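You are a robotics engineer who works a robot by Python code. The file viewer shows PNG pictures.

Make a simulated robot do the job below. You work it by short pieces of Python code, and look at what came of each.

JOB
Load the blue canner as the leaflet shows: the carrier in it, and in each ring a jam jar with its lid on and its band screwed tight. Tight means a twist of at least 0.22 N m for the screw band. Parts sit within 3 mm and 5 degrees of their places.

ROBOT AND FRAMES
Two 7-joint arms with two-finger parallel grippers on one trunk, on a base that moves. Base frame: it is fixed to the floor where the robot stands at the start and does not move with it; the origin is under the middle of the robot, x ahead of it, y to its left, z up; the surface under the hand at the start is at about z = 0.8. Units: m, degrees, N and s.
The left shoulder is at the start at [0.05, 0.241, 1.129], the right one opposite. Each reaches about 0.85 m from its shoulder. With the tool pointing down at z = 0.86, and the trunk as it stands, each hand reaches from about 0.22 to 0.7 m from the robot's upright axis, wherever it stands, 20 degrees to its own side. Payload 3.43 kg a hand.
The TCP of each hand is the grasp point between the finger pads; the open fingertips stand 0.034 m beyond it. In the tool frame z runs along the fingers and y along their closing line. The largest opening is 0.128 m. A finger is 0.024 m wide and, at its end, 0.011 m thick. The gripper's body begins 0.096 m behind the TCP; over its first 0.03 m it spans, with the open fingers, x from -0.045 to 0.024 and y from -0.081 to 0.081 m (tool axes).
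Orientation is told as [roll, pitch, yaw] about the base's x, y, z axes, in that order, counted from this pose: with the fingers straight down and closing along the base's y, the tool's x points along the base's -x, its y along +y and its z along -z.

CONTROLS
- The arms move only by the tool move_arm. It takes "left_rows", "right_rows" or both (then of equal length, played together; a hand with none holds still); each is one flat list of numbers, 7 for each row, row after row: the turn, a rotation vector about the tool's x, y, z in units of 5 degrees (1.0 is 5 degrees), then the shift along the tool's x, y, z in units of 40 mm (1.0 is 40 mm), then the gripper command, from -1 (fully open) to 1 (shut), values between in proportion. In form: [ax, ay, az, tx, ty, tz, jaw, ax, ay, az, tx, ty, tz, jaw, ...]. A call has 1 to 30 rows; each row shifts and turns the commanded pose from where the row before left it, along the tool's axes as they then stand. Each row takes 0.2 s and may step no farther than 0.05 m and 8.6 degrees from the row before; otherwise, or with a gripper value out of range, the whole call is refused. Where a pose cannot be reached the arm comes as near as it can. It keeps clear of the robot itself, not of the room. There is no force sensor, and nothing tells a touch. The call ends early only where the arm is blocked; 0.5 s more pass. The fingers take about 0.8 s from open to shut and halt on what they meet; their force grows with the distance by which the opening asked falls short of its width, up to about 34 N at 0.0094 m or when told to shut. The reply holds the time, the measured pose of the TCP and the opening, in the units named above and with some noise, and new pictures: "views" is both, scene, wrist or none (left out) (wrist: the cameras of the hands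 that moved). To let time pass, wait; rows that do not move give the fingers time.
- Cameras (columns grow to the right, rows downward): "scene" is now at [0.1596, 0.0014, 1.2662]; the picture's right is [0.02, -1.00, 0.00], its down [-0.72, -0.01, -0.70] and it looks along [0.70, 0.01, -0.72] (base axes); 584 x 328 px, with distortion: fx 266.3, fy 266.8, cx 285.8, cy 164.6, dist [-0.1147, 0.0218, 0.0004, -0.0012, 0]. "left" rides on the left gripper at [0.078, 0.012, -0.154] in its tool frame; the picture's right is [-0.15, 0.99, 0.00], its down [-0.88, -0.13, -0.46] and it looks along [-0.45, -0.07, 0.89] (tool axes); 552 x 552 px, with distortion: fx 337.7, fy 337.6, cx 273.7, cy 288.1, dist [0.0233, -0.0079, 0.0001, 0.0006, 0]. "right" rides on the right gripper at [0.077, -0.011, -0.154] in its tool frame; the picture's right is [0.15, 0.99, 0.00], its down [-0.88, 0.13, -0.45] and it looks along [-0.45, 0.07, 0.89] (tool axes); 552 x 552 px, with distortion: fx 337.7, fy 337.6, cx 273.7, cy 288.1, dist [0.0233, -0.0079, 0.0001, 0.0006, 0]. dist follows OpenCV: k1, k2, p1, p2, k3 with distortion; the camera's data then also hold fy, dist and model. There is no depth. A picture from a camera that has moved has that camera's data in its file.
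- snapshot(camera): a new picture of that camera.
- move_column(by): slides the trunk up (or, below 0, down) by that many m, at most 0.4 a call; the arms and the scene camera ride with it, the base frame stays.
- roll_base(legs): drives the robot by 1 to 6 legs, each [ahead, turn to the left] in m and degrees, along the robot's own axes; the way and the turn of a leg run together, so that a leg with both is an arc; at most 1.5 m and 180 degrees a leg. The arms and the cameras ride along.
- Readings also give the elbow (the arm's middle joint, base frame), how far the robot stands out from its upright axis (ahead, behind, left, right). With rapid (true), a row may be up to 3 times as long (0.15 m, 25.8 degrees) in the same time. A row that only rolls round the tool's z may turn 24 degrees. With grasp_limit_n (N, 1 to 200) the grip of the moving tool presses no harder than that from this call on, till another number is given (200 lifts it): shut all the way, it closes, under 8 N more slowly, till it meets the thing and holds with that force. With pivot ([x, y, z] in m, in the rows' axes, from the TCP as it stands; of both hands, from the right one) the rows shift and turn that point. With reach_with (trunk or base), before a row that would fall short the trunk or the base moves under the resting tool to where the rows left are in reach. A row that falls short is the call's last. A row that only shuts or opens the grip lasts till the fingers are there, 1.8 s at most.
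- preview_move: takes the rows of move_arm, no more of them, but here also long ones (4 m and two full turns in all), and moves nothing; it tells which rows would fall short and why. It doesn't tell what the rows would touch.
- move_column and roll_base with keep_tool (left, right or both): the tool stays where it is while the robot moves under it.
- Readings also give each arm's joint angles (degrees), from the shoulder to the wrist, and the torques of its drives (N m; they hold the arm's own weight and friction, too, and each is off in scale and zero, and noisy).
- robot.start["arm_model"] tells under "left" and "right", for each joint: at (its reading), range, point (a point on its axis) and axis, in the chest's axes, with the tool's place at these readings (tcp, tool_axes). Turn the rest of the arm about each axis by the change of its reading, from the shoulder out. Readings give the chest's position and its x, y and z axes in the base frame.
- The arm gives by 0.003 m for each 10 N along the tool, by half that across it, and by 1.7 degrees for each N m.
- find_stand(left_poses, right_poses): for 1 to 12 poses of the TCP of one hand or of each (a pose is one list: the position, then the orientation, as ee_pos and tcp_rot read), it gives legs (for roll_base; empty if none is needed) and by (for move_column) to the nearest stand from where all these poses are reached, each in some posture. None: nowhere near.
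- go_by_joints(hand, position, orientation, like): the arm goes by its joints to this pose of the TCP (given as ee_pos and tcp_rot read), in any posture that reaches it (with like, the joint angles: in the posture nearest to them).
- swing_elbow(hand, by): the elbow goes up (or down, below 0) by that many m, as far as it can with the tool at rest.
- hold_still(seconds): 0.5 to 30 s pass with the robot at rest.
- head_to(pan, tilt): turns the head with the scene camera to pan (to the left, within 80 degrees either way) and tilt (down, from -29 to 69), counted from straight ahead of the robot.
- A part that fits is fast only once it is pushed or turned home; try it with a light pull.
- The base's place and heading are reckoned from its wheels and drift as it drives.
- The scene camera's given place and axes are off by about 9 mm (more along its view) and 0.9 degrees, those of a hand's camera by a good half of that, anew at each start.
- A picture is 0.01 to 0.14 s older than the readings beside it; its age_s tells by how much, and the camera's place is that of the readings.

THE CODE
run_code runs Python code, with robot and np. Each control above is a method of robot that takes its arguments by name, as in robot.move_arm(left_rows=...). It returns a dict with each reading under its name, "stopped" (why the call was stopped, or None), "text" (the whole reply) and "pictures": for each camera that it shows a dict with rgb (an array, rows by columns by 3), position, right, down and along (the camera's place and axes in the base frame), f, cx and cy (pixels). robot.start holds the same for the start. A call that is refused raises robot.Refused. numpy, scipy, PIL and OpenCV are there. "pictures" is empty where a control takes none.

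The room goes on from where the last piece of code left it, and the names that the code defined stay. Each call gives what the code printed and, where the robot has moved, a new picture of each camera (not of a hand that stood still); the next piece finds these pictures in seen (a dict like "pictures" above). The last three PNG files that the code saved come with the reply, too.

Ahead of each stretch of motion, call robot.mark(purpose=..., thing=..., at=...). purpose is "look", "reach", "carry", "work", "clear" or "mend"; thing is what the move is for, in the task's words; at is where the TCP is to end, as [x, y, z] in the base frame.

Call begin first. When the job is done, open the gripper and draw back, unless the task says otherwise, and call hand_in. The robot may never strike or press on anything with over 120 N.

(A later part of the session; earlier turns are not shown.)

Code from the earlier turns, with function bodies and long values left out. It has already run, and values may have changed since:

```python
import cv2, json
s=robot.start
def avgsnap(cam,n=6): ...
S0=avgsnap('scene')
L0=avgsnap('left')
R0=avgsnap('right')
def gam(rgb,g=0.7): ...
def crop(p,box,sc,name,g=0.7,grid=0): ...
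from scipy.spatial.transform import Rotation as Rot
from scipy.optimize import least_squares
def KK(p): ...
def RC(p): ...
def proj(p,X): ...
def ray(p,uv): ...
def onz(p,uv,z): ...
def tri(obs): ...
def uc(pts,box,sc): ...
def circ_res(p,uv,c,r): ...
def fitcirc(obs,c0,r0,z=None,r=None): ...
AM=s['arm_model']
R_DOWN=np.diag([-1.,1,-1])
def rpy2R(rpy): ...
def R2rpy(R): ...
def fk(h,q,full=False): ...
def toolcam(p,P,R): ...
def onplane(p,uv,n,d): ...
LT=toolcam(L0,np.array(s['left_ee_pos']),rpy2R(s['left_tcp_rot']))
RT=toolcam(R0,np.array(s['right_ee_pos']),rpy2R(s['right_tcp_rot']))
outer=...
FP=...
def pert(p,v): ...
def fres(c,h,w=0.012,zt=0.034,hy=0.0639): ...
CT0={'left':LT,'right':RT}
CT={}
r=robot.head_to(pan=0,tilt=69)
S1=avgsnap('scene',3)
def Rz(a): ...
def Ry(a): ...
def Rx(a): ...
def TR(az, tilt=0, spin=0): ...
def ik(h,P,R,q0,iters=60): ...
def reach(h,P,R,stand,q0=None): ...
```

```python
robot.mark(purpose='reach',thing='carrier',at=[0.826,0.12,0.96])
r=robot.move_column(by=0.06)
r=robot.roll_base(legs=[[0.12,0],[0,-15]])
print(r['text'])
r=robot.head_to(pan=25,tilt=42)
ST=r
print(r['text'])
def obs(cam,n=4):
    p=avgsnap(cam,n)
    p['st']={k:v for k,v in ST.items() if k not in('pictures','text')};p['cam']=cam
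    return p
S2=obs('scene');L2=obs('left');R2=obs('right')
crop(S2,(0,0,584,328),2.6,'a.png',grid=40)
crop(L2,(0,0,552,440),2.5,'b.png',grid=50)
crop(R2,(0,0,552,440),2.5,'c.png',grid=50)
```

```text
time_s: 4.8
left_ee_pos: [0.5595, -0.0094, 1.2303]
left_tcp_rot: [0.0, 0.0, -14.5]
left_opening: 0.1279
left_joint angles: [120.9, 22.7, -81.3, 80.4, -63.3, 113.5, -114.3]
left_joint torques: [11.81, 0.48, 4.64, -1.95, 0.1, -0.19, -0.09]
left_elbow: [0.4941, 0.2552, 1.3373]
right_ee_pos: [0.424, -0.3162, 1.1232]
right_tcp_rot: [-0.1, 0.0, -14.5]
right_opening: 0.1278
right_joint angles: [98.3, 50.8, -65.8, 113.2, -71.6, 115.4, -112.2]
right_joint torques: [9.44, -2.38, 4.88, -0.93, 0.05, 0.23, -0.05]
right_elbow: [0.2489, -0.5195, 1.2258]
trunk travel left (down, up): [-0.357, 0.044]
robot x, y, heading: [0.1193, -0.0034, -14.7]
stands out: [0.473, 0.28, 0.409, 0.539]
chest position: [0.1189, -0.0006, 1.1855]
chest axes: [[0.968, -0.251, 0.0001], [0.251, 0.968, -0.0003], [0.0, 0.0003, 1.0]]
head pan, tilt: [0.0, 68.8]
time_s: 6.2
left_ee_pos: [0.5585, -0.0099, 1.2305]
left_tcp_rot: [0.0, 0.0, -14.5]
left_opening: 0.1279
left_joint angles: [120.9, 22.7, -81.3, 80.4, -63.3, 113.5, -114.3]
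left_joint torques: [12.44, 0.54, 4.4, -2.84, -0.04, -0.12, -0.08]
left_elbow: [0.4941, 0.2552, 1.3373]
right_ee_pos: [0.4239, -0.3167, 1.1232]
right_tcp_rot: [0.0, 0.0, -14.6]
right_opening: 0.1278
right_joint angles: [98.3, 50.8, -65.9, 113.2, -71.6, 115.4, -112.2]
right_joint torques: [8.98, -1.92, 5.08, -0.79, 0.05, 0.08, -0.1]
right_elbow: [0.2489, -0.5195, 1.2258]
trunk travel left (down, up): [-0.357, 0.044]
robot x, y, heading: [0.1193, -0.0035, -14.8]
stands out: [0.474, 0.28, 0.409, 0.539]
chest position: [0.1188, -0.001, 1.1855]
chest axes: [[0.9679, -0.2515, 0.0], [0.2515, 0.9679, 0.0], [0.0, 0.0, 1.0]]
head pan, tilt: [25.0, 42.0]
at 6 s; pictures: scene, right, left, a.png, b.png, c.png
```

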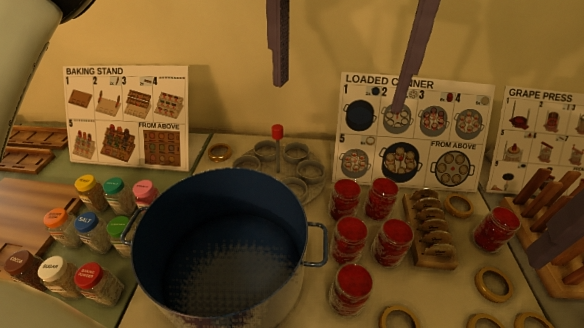

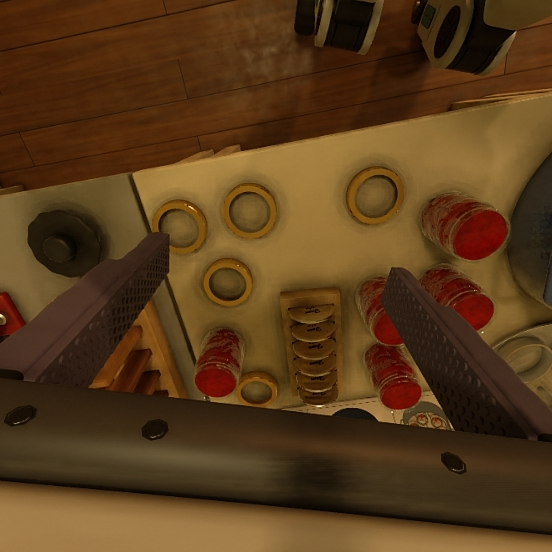

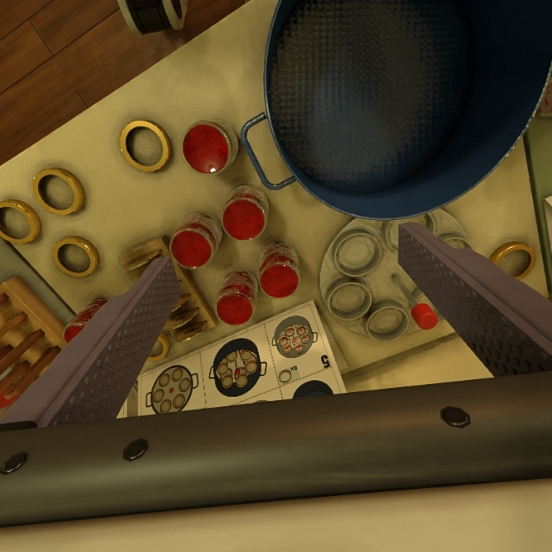

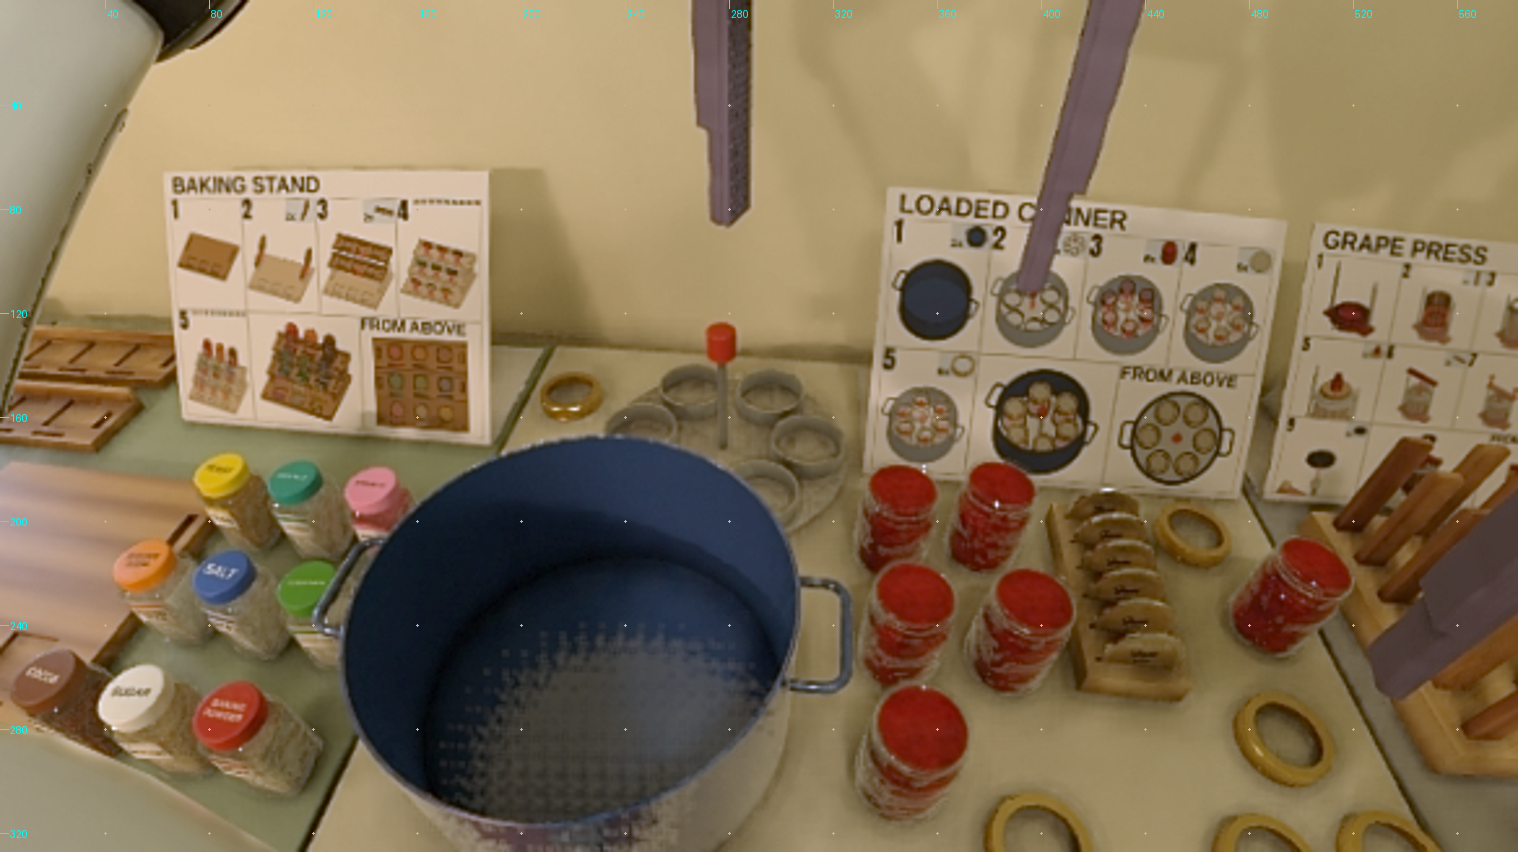

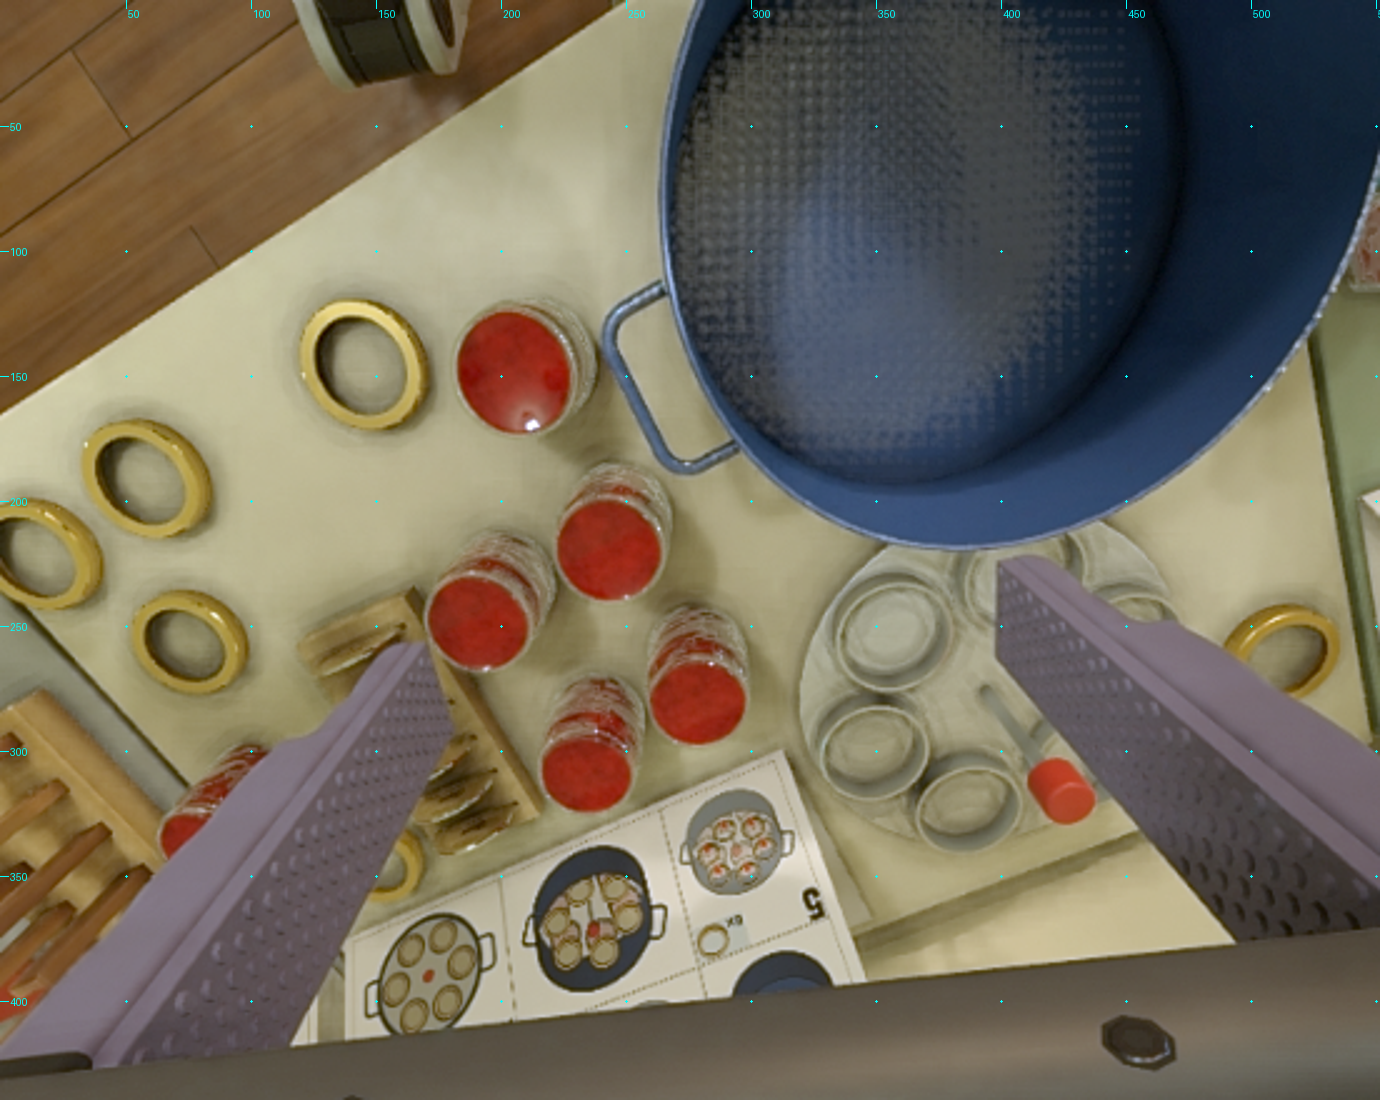

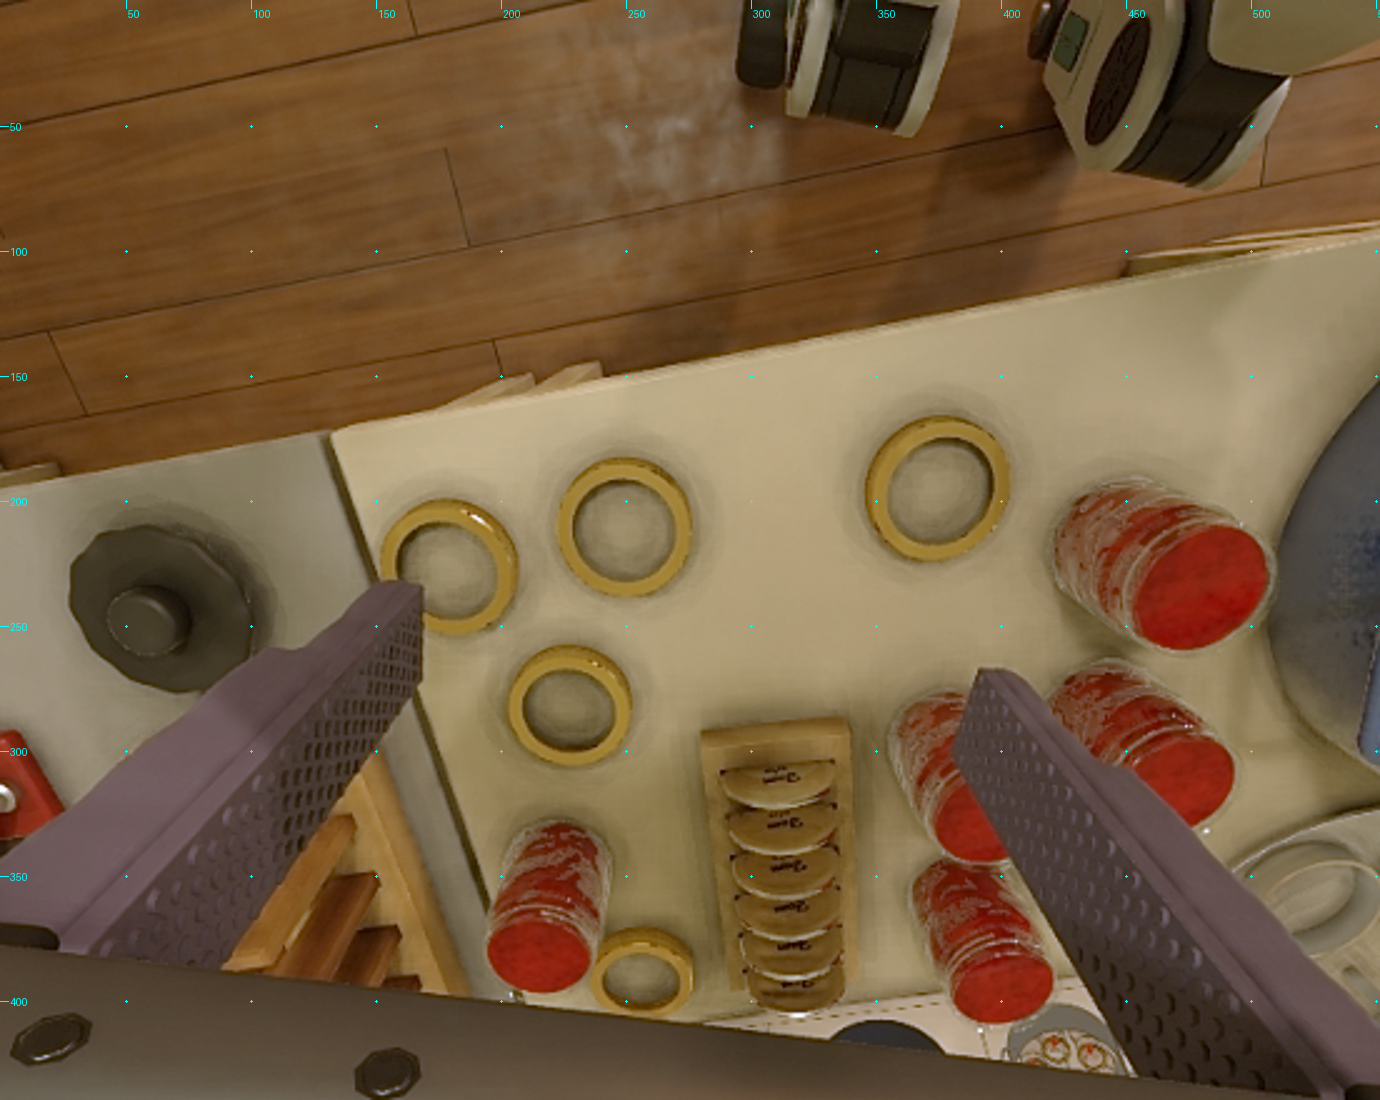

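```python
CAL={'scene':np.zeros(6)}
for h in('left','right'):
    M0=RC(CT0[h]);M1=RC(CT[h]);CAL[h]=np.r_[M0@(CT[h]['position']-CT0[h]['position']),Rot.from_matrix(M1@M0.T).as_rotvec()]
CAL_F={k:v.copy() for k,v in CAL.items()}
for p,c in((S0,'scene'),(S1,'scene'),(L0,'left'),(R0,'right')): p['cam']=c
def C(p,v=None):
    v=CAL[p['cam']] if v is None else v
    q=dict(p);M=RC(p);q['position']=p['position']+M.T@v[:3];M=Rot.from_rotvec(v[3:6]).as_matrix()@M
    q['right'],q['down'],q['along']=M;return q
print(CAL)
ps=[robot.snapshot(camera='left')['pictures']['left'] for i in range(4)]
print([ (p['position'],p['along']) for p in ps])
crop(L2,(310,200,480,350),8,'a.png',grid=20)
crop(S2,(200,115,340,215),9,'b.png',grid=20)
crop(L2,(130,290,360,420),6,'c.png',grid=20)
```

```text
{'scene': array([0., 0., 0., 0., 0., 0.]), 'left': array([-0.0059,  0.0001,  0.0085,  0.0032, -0.0013, -0.0074]), 'right': array([-0.0021, -0.0049,  0.0064, -0.0015,  0.0043,  0.0052])}
[(array([0.4868, 0.0206, 1.3847]), array([ 0.4201, -0.1778, -0.8899])), (array([0.4868, 0.0206, 1.3847]), array([ 0.4201, -0.1778, -0.8899])), (array([0.4868, 0.0206, 1.3847]), array([ 0.4201, -0.1778, -0.8899])), (array([0.4868, 0.0206, 1.3847]), array([ 0.4201, -0.1778, -0.8899]))]
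at 6 s; pictures: a.png, b.png, c.png
```

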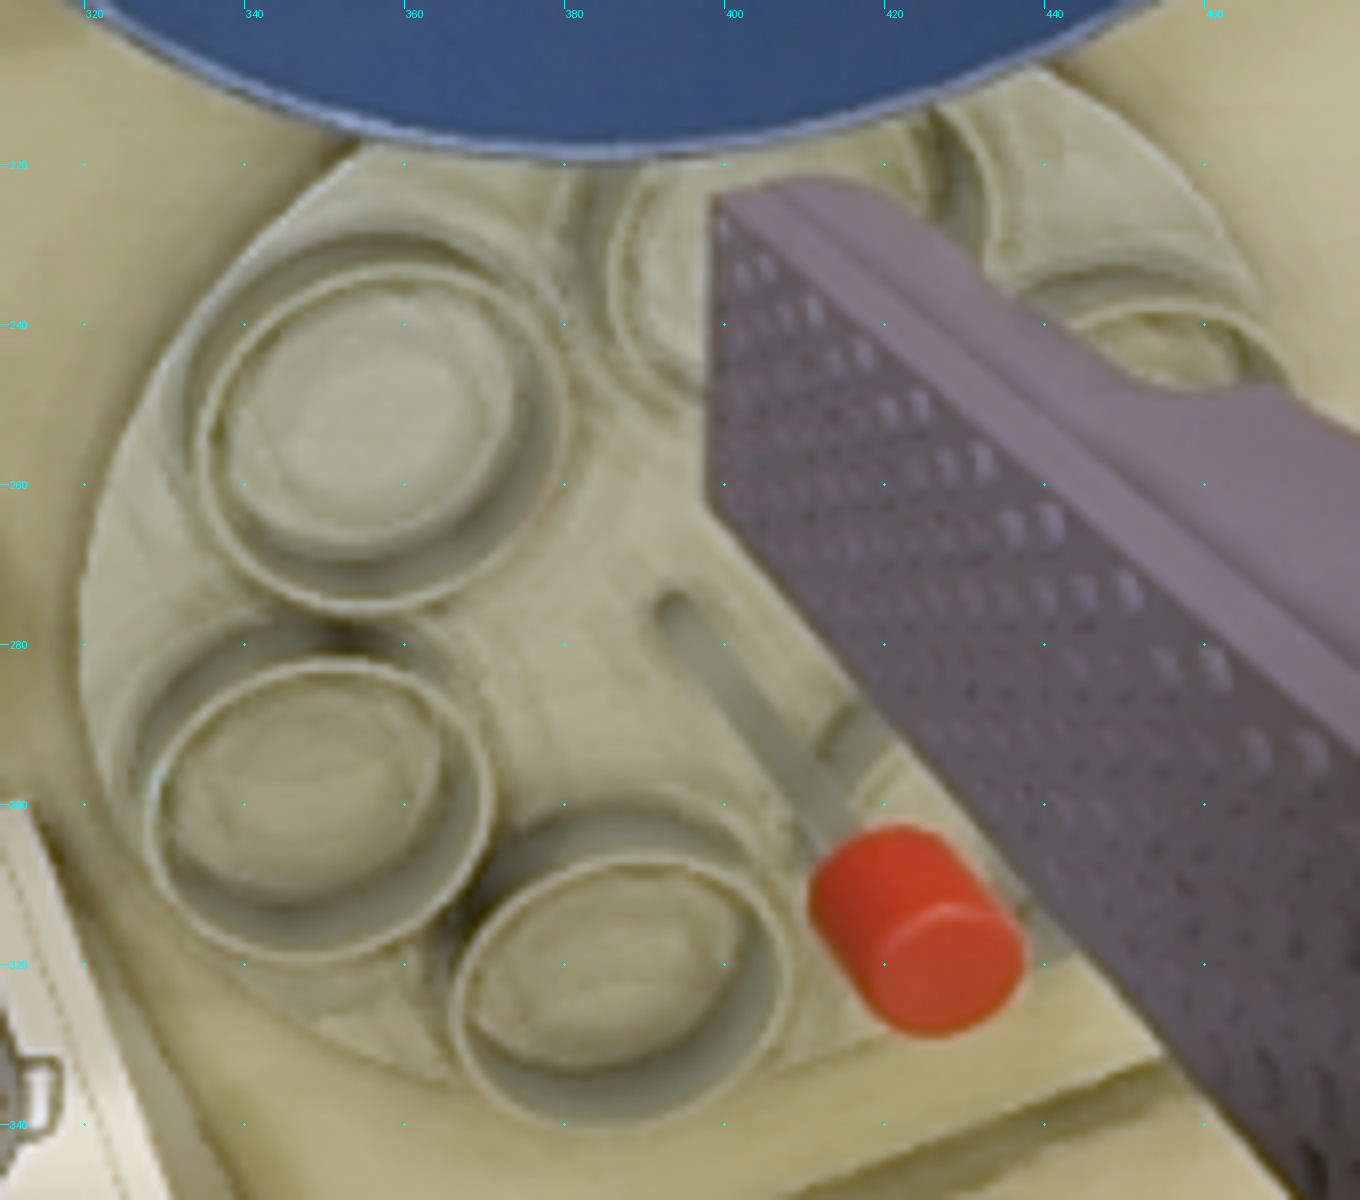

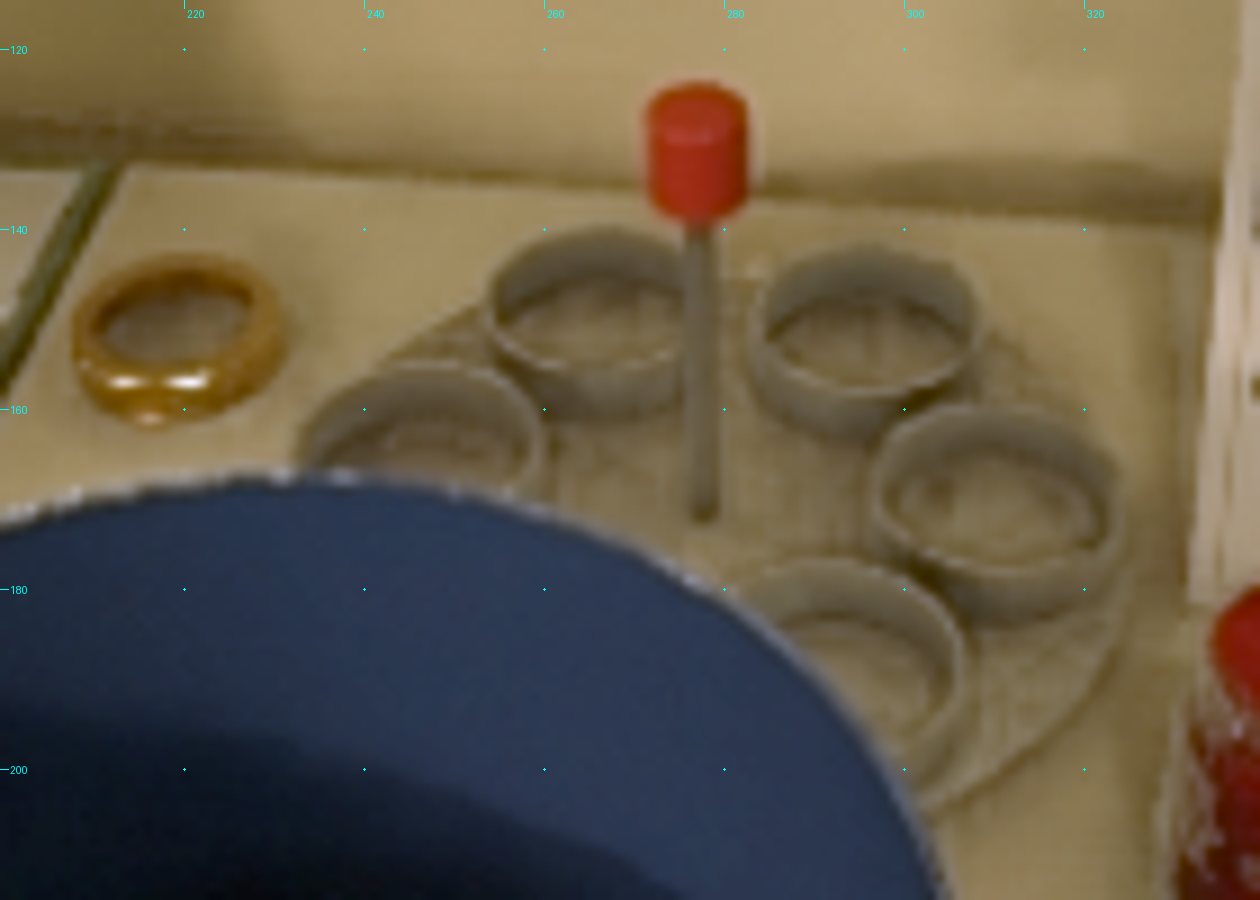

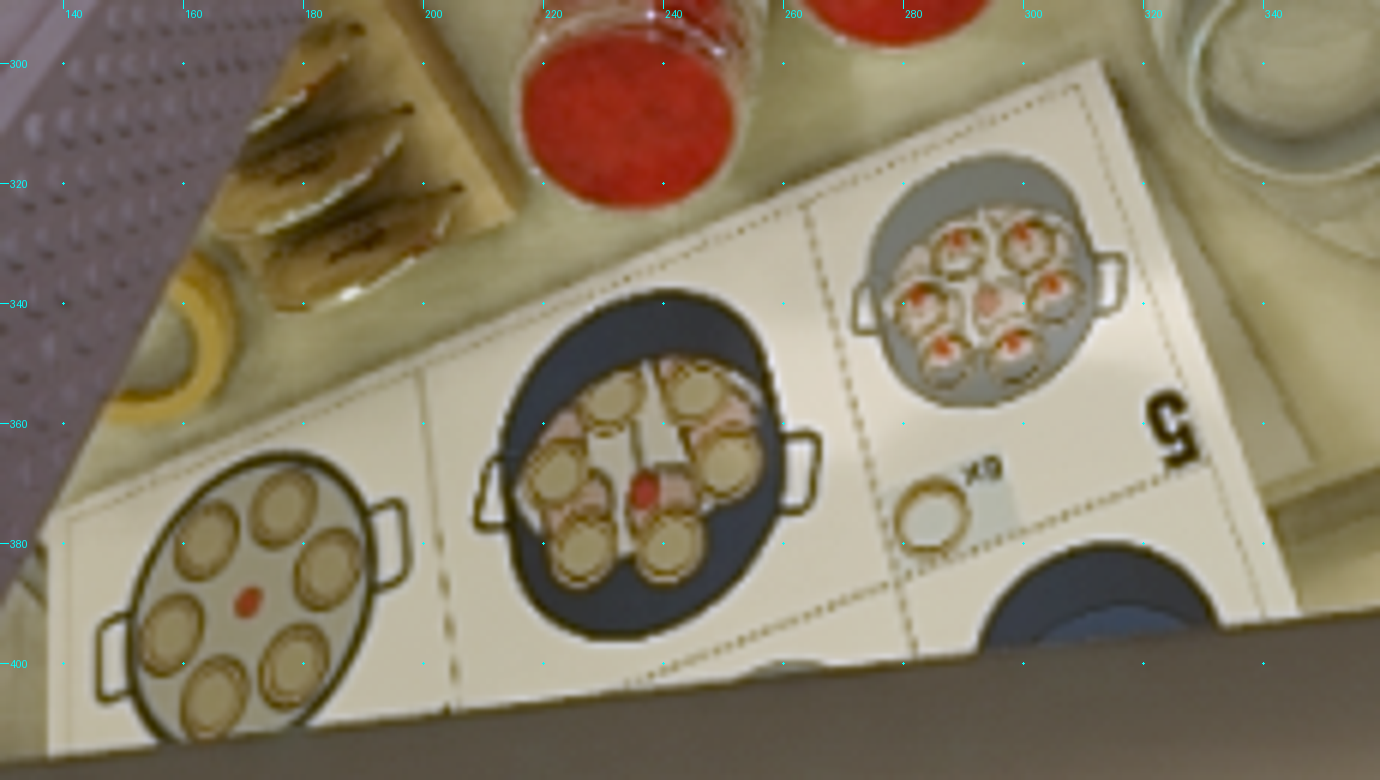

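```python
from scipy.ndimage import map_coordinates, gaussian_filter
def feat(p,kind):
    key='_f'+kind
    if key not in p:
        a=p['rgb'].astype(float)+4;Rr,G,B=a[...,0],a[...,1],a[...,2]
        f={'red':lambda:(Rr-G)/(Rr+G)*200,'yel':lambda:(G-1.0*B)/(G+B)*200,'lum':lambda:60*np.log(Rr+G+B),'blue':lambda:(B-Rr)/(B+Rr)*100,'g':lambda:60*np.log(G)}[kind]()
        p[key]=gaussian_filter(f,0.6)
    return p[key]
def cpts(c,r,a,n=None):
    if n is None: u,v=np.array([1.,0,0]),np.array([0,1.,0])
    else:
        n=np.array(n,float)/np.linalg.norm(n);u=np.cross(n,[0.3,0.9,0.1]) if abs(n[2])>.9 else np.cross([0,0,1],n);u/=np.linalg.norm(u);v=np.cross(n,u)
    return np.array(c)+r*(np.cos(a)[:,None]*u+np.sin(a)[:,None]*v)
def handmask(p):
    if p['cam']=='scene': return np.zeros(p['rgb'].shape[:2],bool)
    if '_m' in p: return p['_m']
    h=p['cam'];op=p.get('st',s)[h+'_opening'];c=CT[h];m=np.zeros(p['rgb'].shape[:2],np.uint8)
    for sy in(-1,1):
        for (z0,z1,t) in((0.035,-0.008,0.011),(-0.008,-0.10,0.017)):
            X=[[x,sy*(op/2+y),z] for x in(-.0125,.0125) for y in(-.0005,t) for z in(z0,z1)]
            cv2.fillConvexPoly(m,cv2.convexHull(np.clip(proj(c,X),-2000,2000).round().astype(np.int32)),1)
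    e=[(0,428),(552,369)] if h=='left' else [(0,376),(552,440)]
    cv2.fillConvexPoly(m,np.array(e+[(552,552),(0,552)],np.int32),1)
    p['_m']=cv2.dilate(m,np.ones((5,5),np.uint8))>0;return p['_m']
def track(p,c,r,kind,mode,rng=5,n=None,N=72,thr=3,arc=None,cam=None):
    # mode: 'in' feature higher inside, 'out' higher outside, 'ridge','valley','any'
    q=C(p) if cam is None else cam;a=np.radians(np.arange(N)*360/N) if arc is None else np.radians(np.linspace(arc[0],arc[1],N))
    U=proj(q,cpts(c,r,a,n));T=proj(q,cpts(c,r,a+0.01,n))-U;O=proj(q,cpts(c,r*1.02,a,n))-U
    Nn=np.c_[T[:,1],-T[:,0]];Nn/=np.linalg.norm(Nn,axis=1,keepdims=True);Nn*=np.sign((Nn*O).sum(1))[:,None]
    F=feat(p,kind);M=handmask(p);t=np.arange(-rng-1.5,rng+1.51,0.25);out=[];H,W=F.shape
    for u,nn in zip(U,Nn):
        if not(2<u[0]<W-3 and 2<u[1]<H-3) or M[int(u[1]),int(u[0])]: continue
        tt=np.array([-nn[1],nn[0]])
        f=np.mean([map_coordinates(F,(u+k*tt+t[:,None]*nn)[:,::-1].T,order=1,mode='nearest') for k in(-1,0,1)],0)
        d=(f[9:-3]-f[3:-9])/1.5
        g={'in':-d,'out':d,'any':abs(d),'ridge':f[6:-6]-(f[:-12]+f[12:])/2,'valley':-f[6:-6]+(f[:-12]+f[12:])/2}[mode]
        g=gaussian_filter(g,1.0);i=np.argmax(g)
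        if g[i]<thr or i==0 or i==len(g)-1: continue
        di=0.5*(g[i-1]-g[i+1])/(g[i-1]-2*g[i]+g[i+1]-1e-9)
        w=u+(t[6+i]+0.25*di)*nn
        if not(0<=w[0]<W-1 and 0<=w[1]<H-1) or M[int(w[1]),int(w[0])]: continue
        out.append(w)
    return np.array(out).reshape(-1,2)
def ransac(q,uv,c,r,fixr=False,tol=0.6,dr=0.12):
    P=onz(q,uv,c[2])[:,:2];k=q['f']/np.linalg.norm(np.array(c)-q['position']);rs=np.random.RandomState(0);best=(0,None)
    for it in range(300):
        i=rs.choice(len(P),3,replace=False);A=np.c_[2*P[i],np.ones(3)]
        try: x=np.linalg.solve(A,(P[i]**2).sum(1))
        except: continue
        rr=np.sqrt(max(x[2]+x[0]**2+x[1]**2,0))
        if abs(rr/r-1)>dr: continue
        inl=abs(np.linalg.norm(P-x[:2],axis=1)-rr)*k<tol
        if inl.sum()>best[0]: best=(inl.sum(),inl)
    if best[0]<6: return None
    uv=uv[best[1]];cc,rr,e=fitcirc([(q,uv)],c,r,z=c[2],r=r if fixr else None);return cc,rr,uv
def findc(p,c,r,kind,mode,rng=6,fixr=False,**kw):
    c=np.array(c,float);q=kw.get('cam') or C(p);r0=r
    for g in(rng,max(2,rng/3)):
        uv=track(p,c,r,kind,mode,g,**kw)
        if len(uv)<8: return None
        o=ransac(q,uv,c,r0,fixr)
        if o is None: return None
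        c,r,uv=o
    return c,r,uv
def show(p,box,sc,name,pts=(),circs=(),g=0.7,grid=0):
    from PIL import ImageDraw
    im=crop(p,box,sc,None,g,grid);d=ImageDraw.Draw(im)
    for cc in circs:
        U=(proj(C(p),cpts(cc[0],cc[1],np.radians(np.arange(0,361,3)),cc[2] if len(cc)>2 else None))+.5-box[:2])*sc
        for k in range(0,len(U)-1,2): d.line([tuple(U[k]),tuple(U[k+1])],fill=(255,0,255))
    for uv in pts:
        for u in (np.atleast_2d(uv)+.5-box[:2])*sc: d.ellipse([u[0]-1.3,u[1]-1.3,u[0]+1.3,u[1]+1.3],fill=(0,255,0))
    if name: im.save(name)
    return im
JAR={'a':[.488,-.083],'b':[.596,-.078],'c':[.606,-.172],'d':[.70,-.067],'e':[.72,-.156],'f':[.662,-.413]}
BAND={'1':[.455,-.184],'2':[.457,-.354],'3':[.470,-.454],'4':[.562,-.40],'5':[.787,-.377],'6':[.873,.315]}
PIC={'S0':S0,'S1':S1,'L0':L0,'R0':R0,'S2':S2,'L2':L2,'R2':R2}
for k,p in PIC.items(): p['stand']=0 if k[1] in'01' else 1
OBS={}
for k,p in PIC.items():
    for j,c in JAR.items():
        o=findc(p,[*c,.90],.028,'red','in',rng=7,thr=6)
        if o and len(o[2])>=24: OBS[k,'jam'+j]=o[2];print(k,j,o[0],o[1],len(o[2]))
    for j,c in BAND.items():
        o=findc(p,[*c,.816],.0375,'yel','in',rng=6,thr=3)
        if o and len(o[2])>=24: print(k,'band',j,o[0],o[1],len(o[2]));OBS[k,'bo'+j]=o[2]
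    o=findc(p,[.518,.159,.953],.152,'lum','ridge',rng=8,N=150)
    if o and len(o[2])>=24: OBS[k,'rim']=o[2];print(k,'rim',o[0],o[1],len(o[2]))
show(L2,(0,0,552,400),2.5,'a.png',[v for k,v in OBS.items() if k[0]=='L2'])
show(R2,(130,140,552,420),3.3,'b.png',[v for k,v in OBS.items() if k[0]=='R2'])
show(S2,(100,100,584,328),3,'c.png',[v for k,v in OBS.items() if k[0]=='S2'])
```

```text
S0 a [ 0.4809 -0.0797  0.9   ] 0.0274 52
S0 b [ 0.581  -0.0744  0.9   ] 0.0274 51
S0 c [ 0.5915 -0.1626  0.9   ] 0.0264 54
S0 d [ 0.6869 -0.0643  0.9   ] 0.0277 56
S0 e [ 0.705  -0.1479  0.9   ] 0.0276 55
S0 f [ 0.6552 -0.4003  0.9   ] 0.0291 36
S0 band 1 [ 0.4432 -0.1744  0.816 ] 0.0369 51
S0 band 2 [ 0.4561 -0.3459  0.816 ] 0.0361 46
S0 band 3 [ 0.4664 -0.441   0.816 ] 0.0356 42
S0 band 4 [ 0.5561 -0.3888  0.816 ] 0.0353 49
S0 band 6 [0.8685 0.3135 0.816 ] 0.0344 42
S0 rim [0.5179 0.1543 0.953 ] 0.1478 114
S1 a [ 0.4718 -0.0793  0.9   ] 0.0273 55
S1 band 1 [ 0.4429 -0.1763  0.816 ] 0.037 39
S1 band 2 [ 0.4473 -0.3426  0.816 ] 0.0351 58
S1 band 3 [ 0.4587 -0.4381  0.816 ] 0.0342 36
S1 band 4 [ 0.5476 -0.3866  0.816 ] 0.0342 63
S1 rim [0.5124 0.1521 0.953 ] 0.1476 69
L0 a [ 0.4889 -0.0833  0.9   ] 0.0284 45
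L0 b [ 0.5939 -0.0789  0.9   ] 0.0286 33
L0 d [ 0.7039 -0.0702  0.9   ] 0.0286 56
L0 e [ 0.7199 -0.157   0.9   ] 0.0304 37
L0 band 1 [ 0.4492 -0.1769  0.816 ] 0.0362 52
L0 band 4 [ 0.5587 -0.4043  0.816 ] 0.0357 24
L0 band 6 [0.8654 0.3048 0.816 ] 0.0349 28
L0 rim [0.5193 0.152  0.953 ] 0.152 79
R0 a [ 0.4913 -0.0936  0.9   ] 0.0266 40
R0 b [ 0.597  -0.0869  0.9   ] 0.0278 26
R0 c [ 0.6067 -0.1778  0.9   ] 0.029 36
R0 band 1 [ 0.4545 -0.1886  0.816 ] 0.0375 50
R0 band 2 [ 0.4521 -0.3535  0.816 ] 0.0364 45
R0 band 3 [ 0.4694 -0.459   0.816 ] 0.0356 35
S2 a [ 0.4874 -0.0797  0.9   ] 0.028 71
S2 b [ 0.59   -0.0739  0.9   ] 0.0276 61
S2 c [ 0.5996 -0.1629  0.9   ] 0.0273 62
S2 d [ 0.6968 -0.0625  0.9   ] 0.0274 57
S2 e [ 0.7142 -0.1475  0.9   ] 0.0282 57
S2 f [ 0.6678 -0.4062  0.9   ] 0.0272 61
S2 band 1 [ 0.4511 -0.1773  0.816 ] 0.0384 35
S2 band 4 [ 0.5617 -0.3906  0.816 ] 0.0366 52
S2 band 5 [ 0.7697 -0.3685  0.816 ] 0.0377 38
S2 band 6 [0.8586 0.3152 0.816 ] 0.0401 40
S2 rim [0.5169 0.1563 0.953 ] 0.148 100
L2 a [ 0.4927 -0.0836  0.9   ] 0.0291 69
L2 b [ 0.5969 -0.0791  0.9   ] 0.0289 71
L2 c [ 0.606  -0.1702  0.9   ] 0.0287 64
L2 d [ 0.7073 -0.0696  0.9   ] 0.0287 68
L2 e [ 0.7261 -0.1574  0.9   ] 0.0286 60
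L2 band 1 [ 0.4531 -0.1827  0.816 ] 0.0384 60
L2 band 2 [ 0.4571 -0.3465  0.816 ] 0.0388 41
L2 band 3 [ 0.469  -0.4415  0.816 ] 0.0367 34
L2 band 4 [ 0.5581 -0.3908  0.816 ] 0.037 53
L2 band 6 [0.8727 0.3074 0.816 ] 0.0386 31
L2 rim [0.5166 0.156  0.953 ] 0.1496 76
R2 a [ 0.4889 -0.0949  0.9   ] 0.029 54
R2 b [ 0.5931 -0.0901  0.9   ] 0.029 26
R2 c [ 0.6052 -0.1824  0.9   ] 0.0256 29
R2 e [ 0.7204 -0.167   0.9   ] 0.0303 50
R2 f [ 0.6718 -0.4304  0.9   ] 0.029 50
R2 band 1 [ 0.4527 -0.1909  0.816 ] 0.0381 51
R2 band 2 [ 0.4555 -0.3567  0.816 ] 0.0379 56
R2 band 3 [ 0.4666 -0.4546  0.816 ] 0.0379 40
R2 band 4 [ 0.5534 -0.402   0.816 ] 0.0359 50
R2 band 5 [ 0.7768 -0.3839  0.816 ] 0.0342 33
at 6 s; pictures: a.png, b.png, c.png
```

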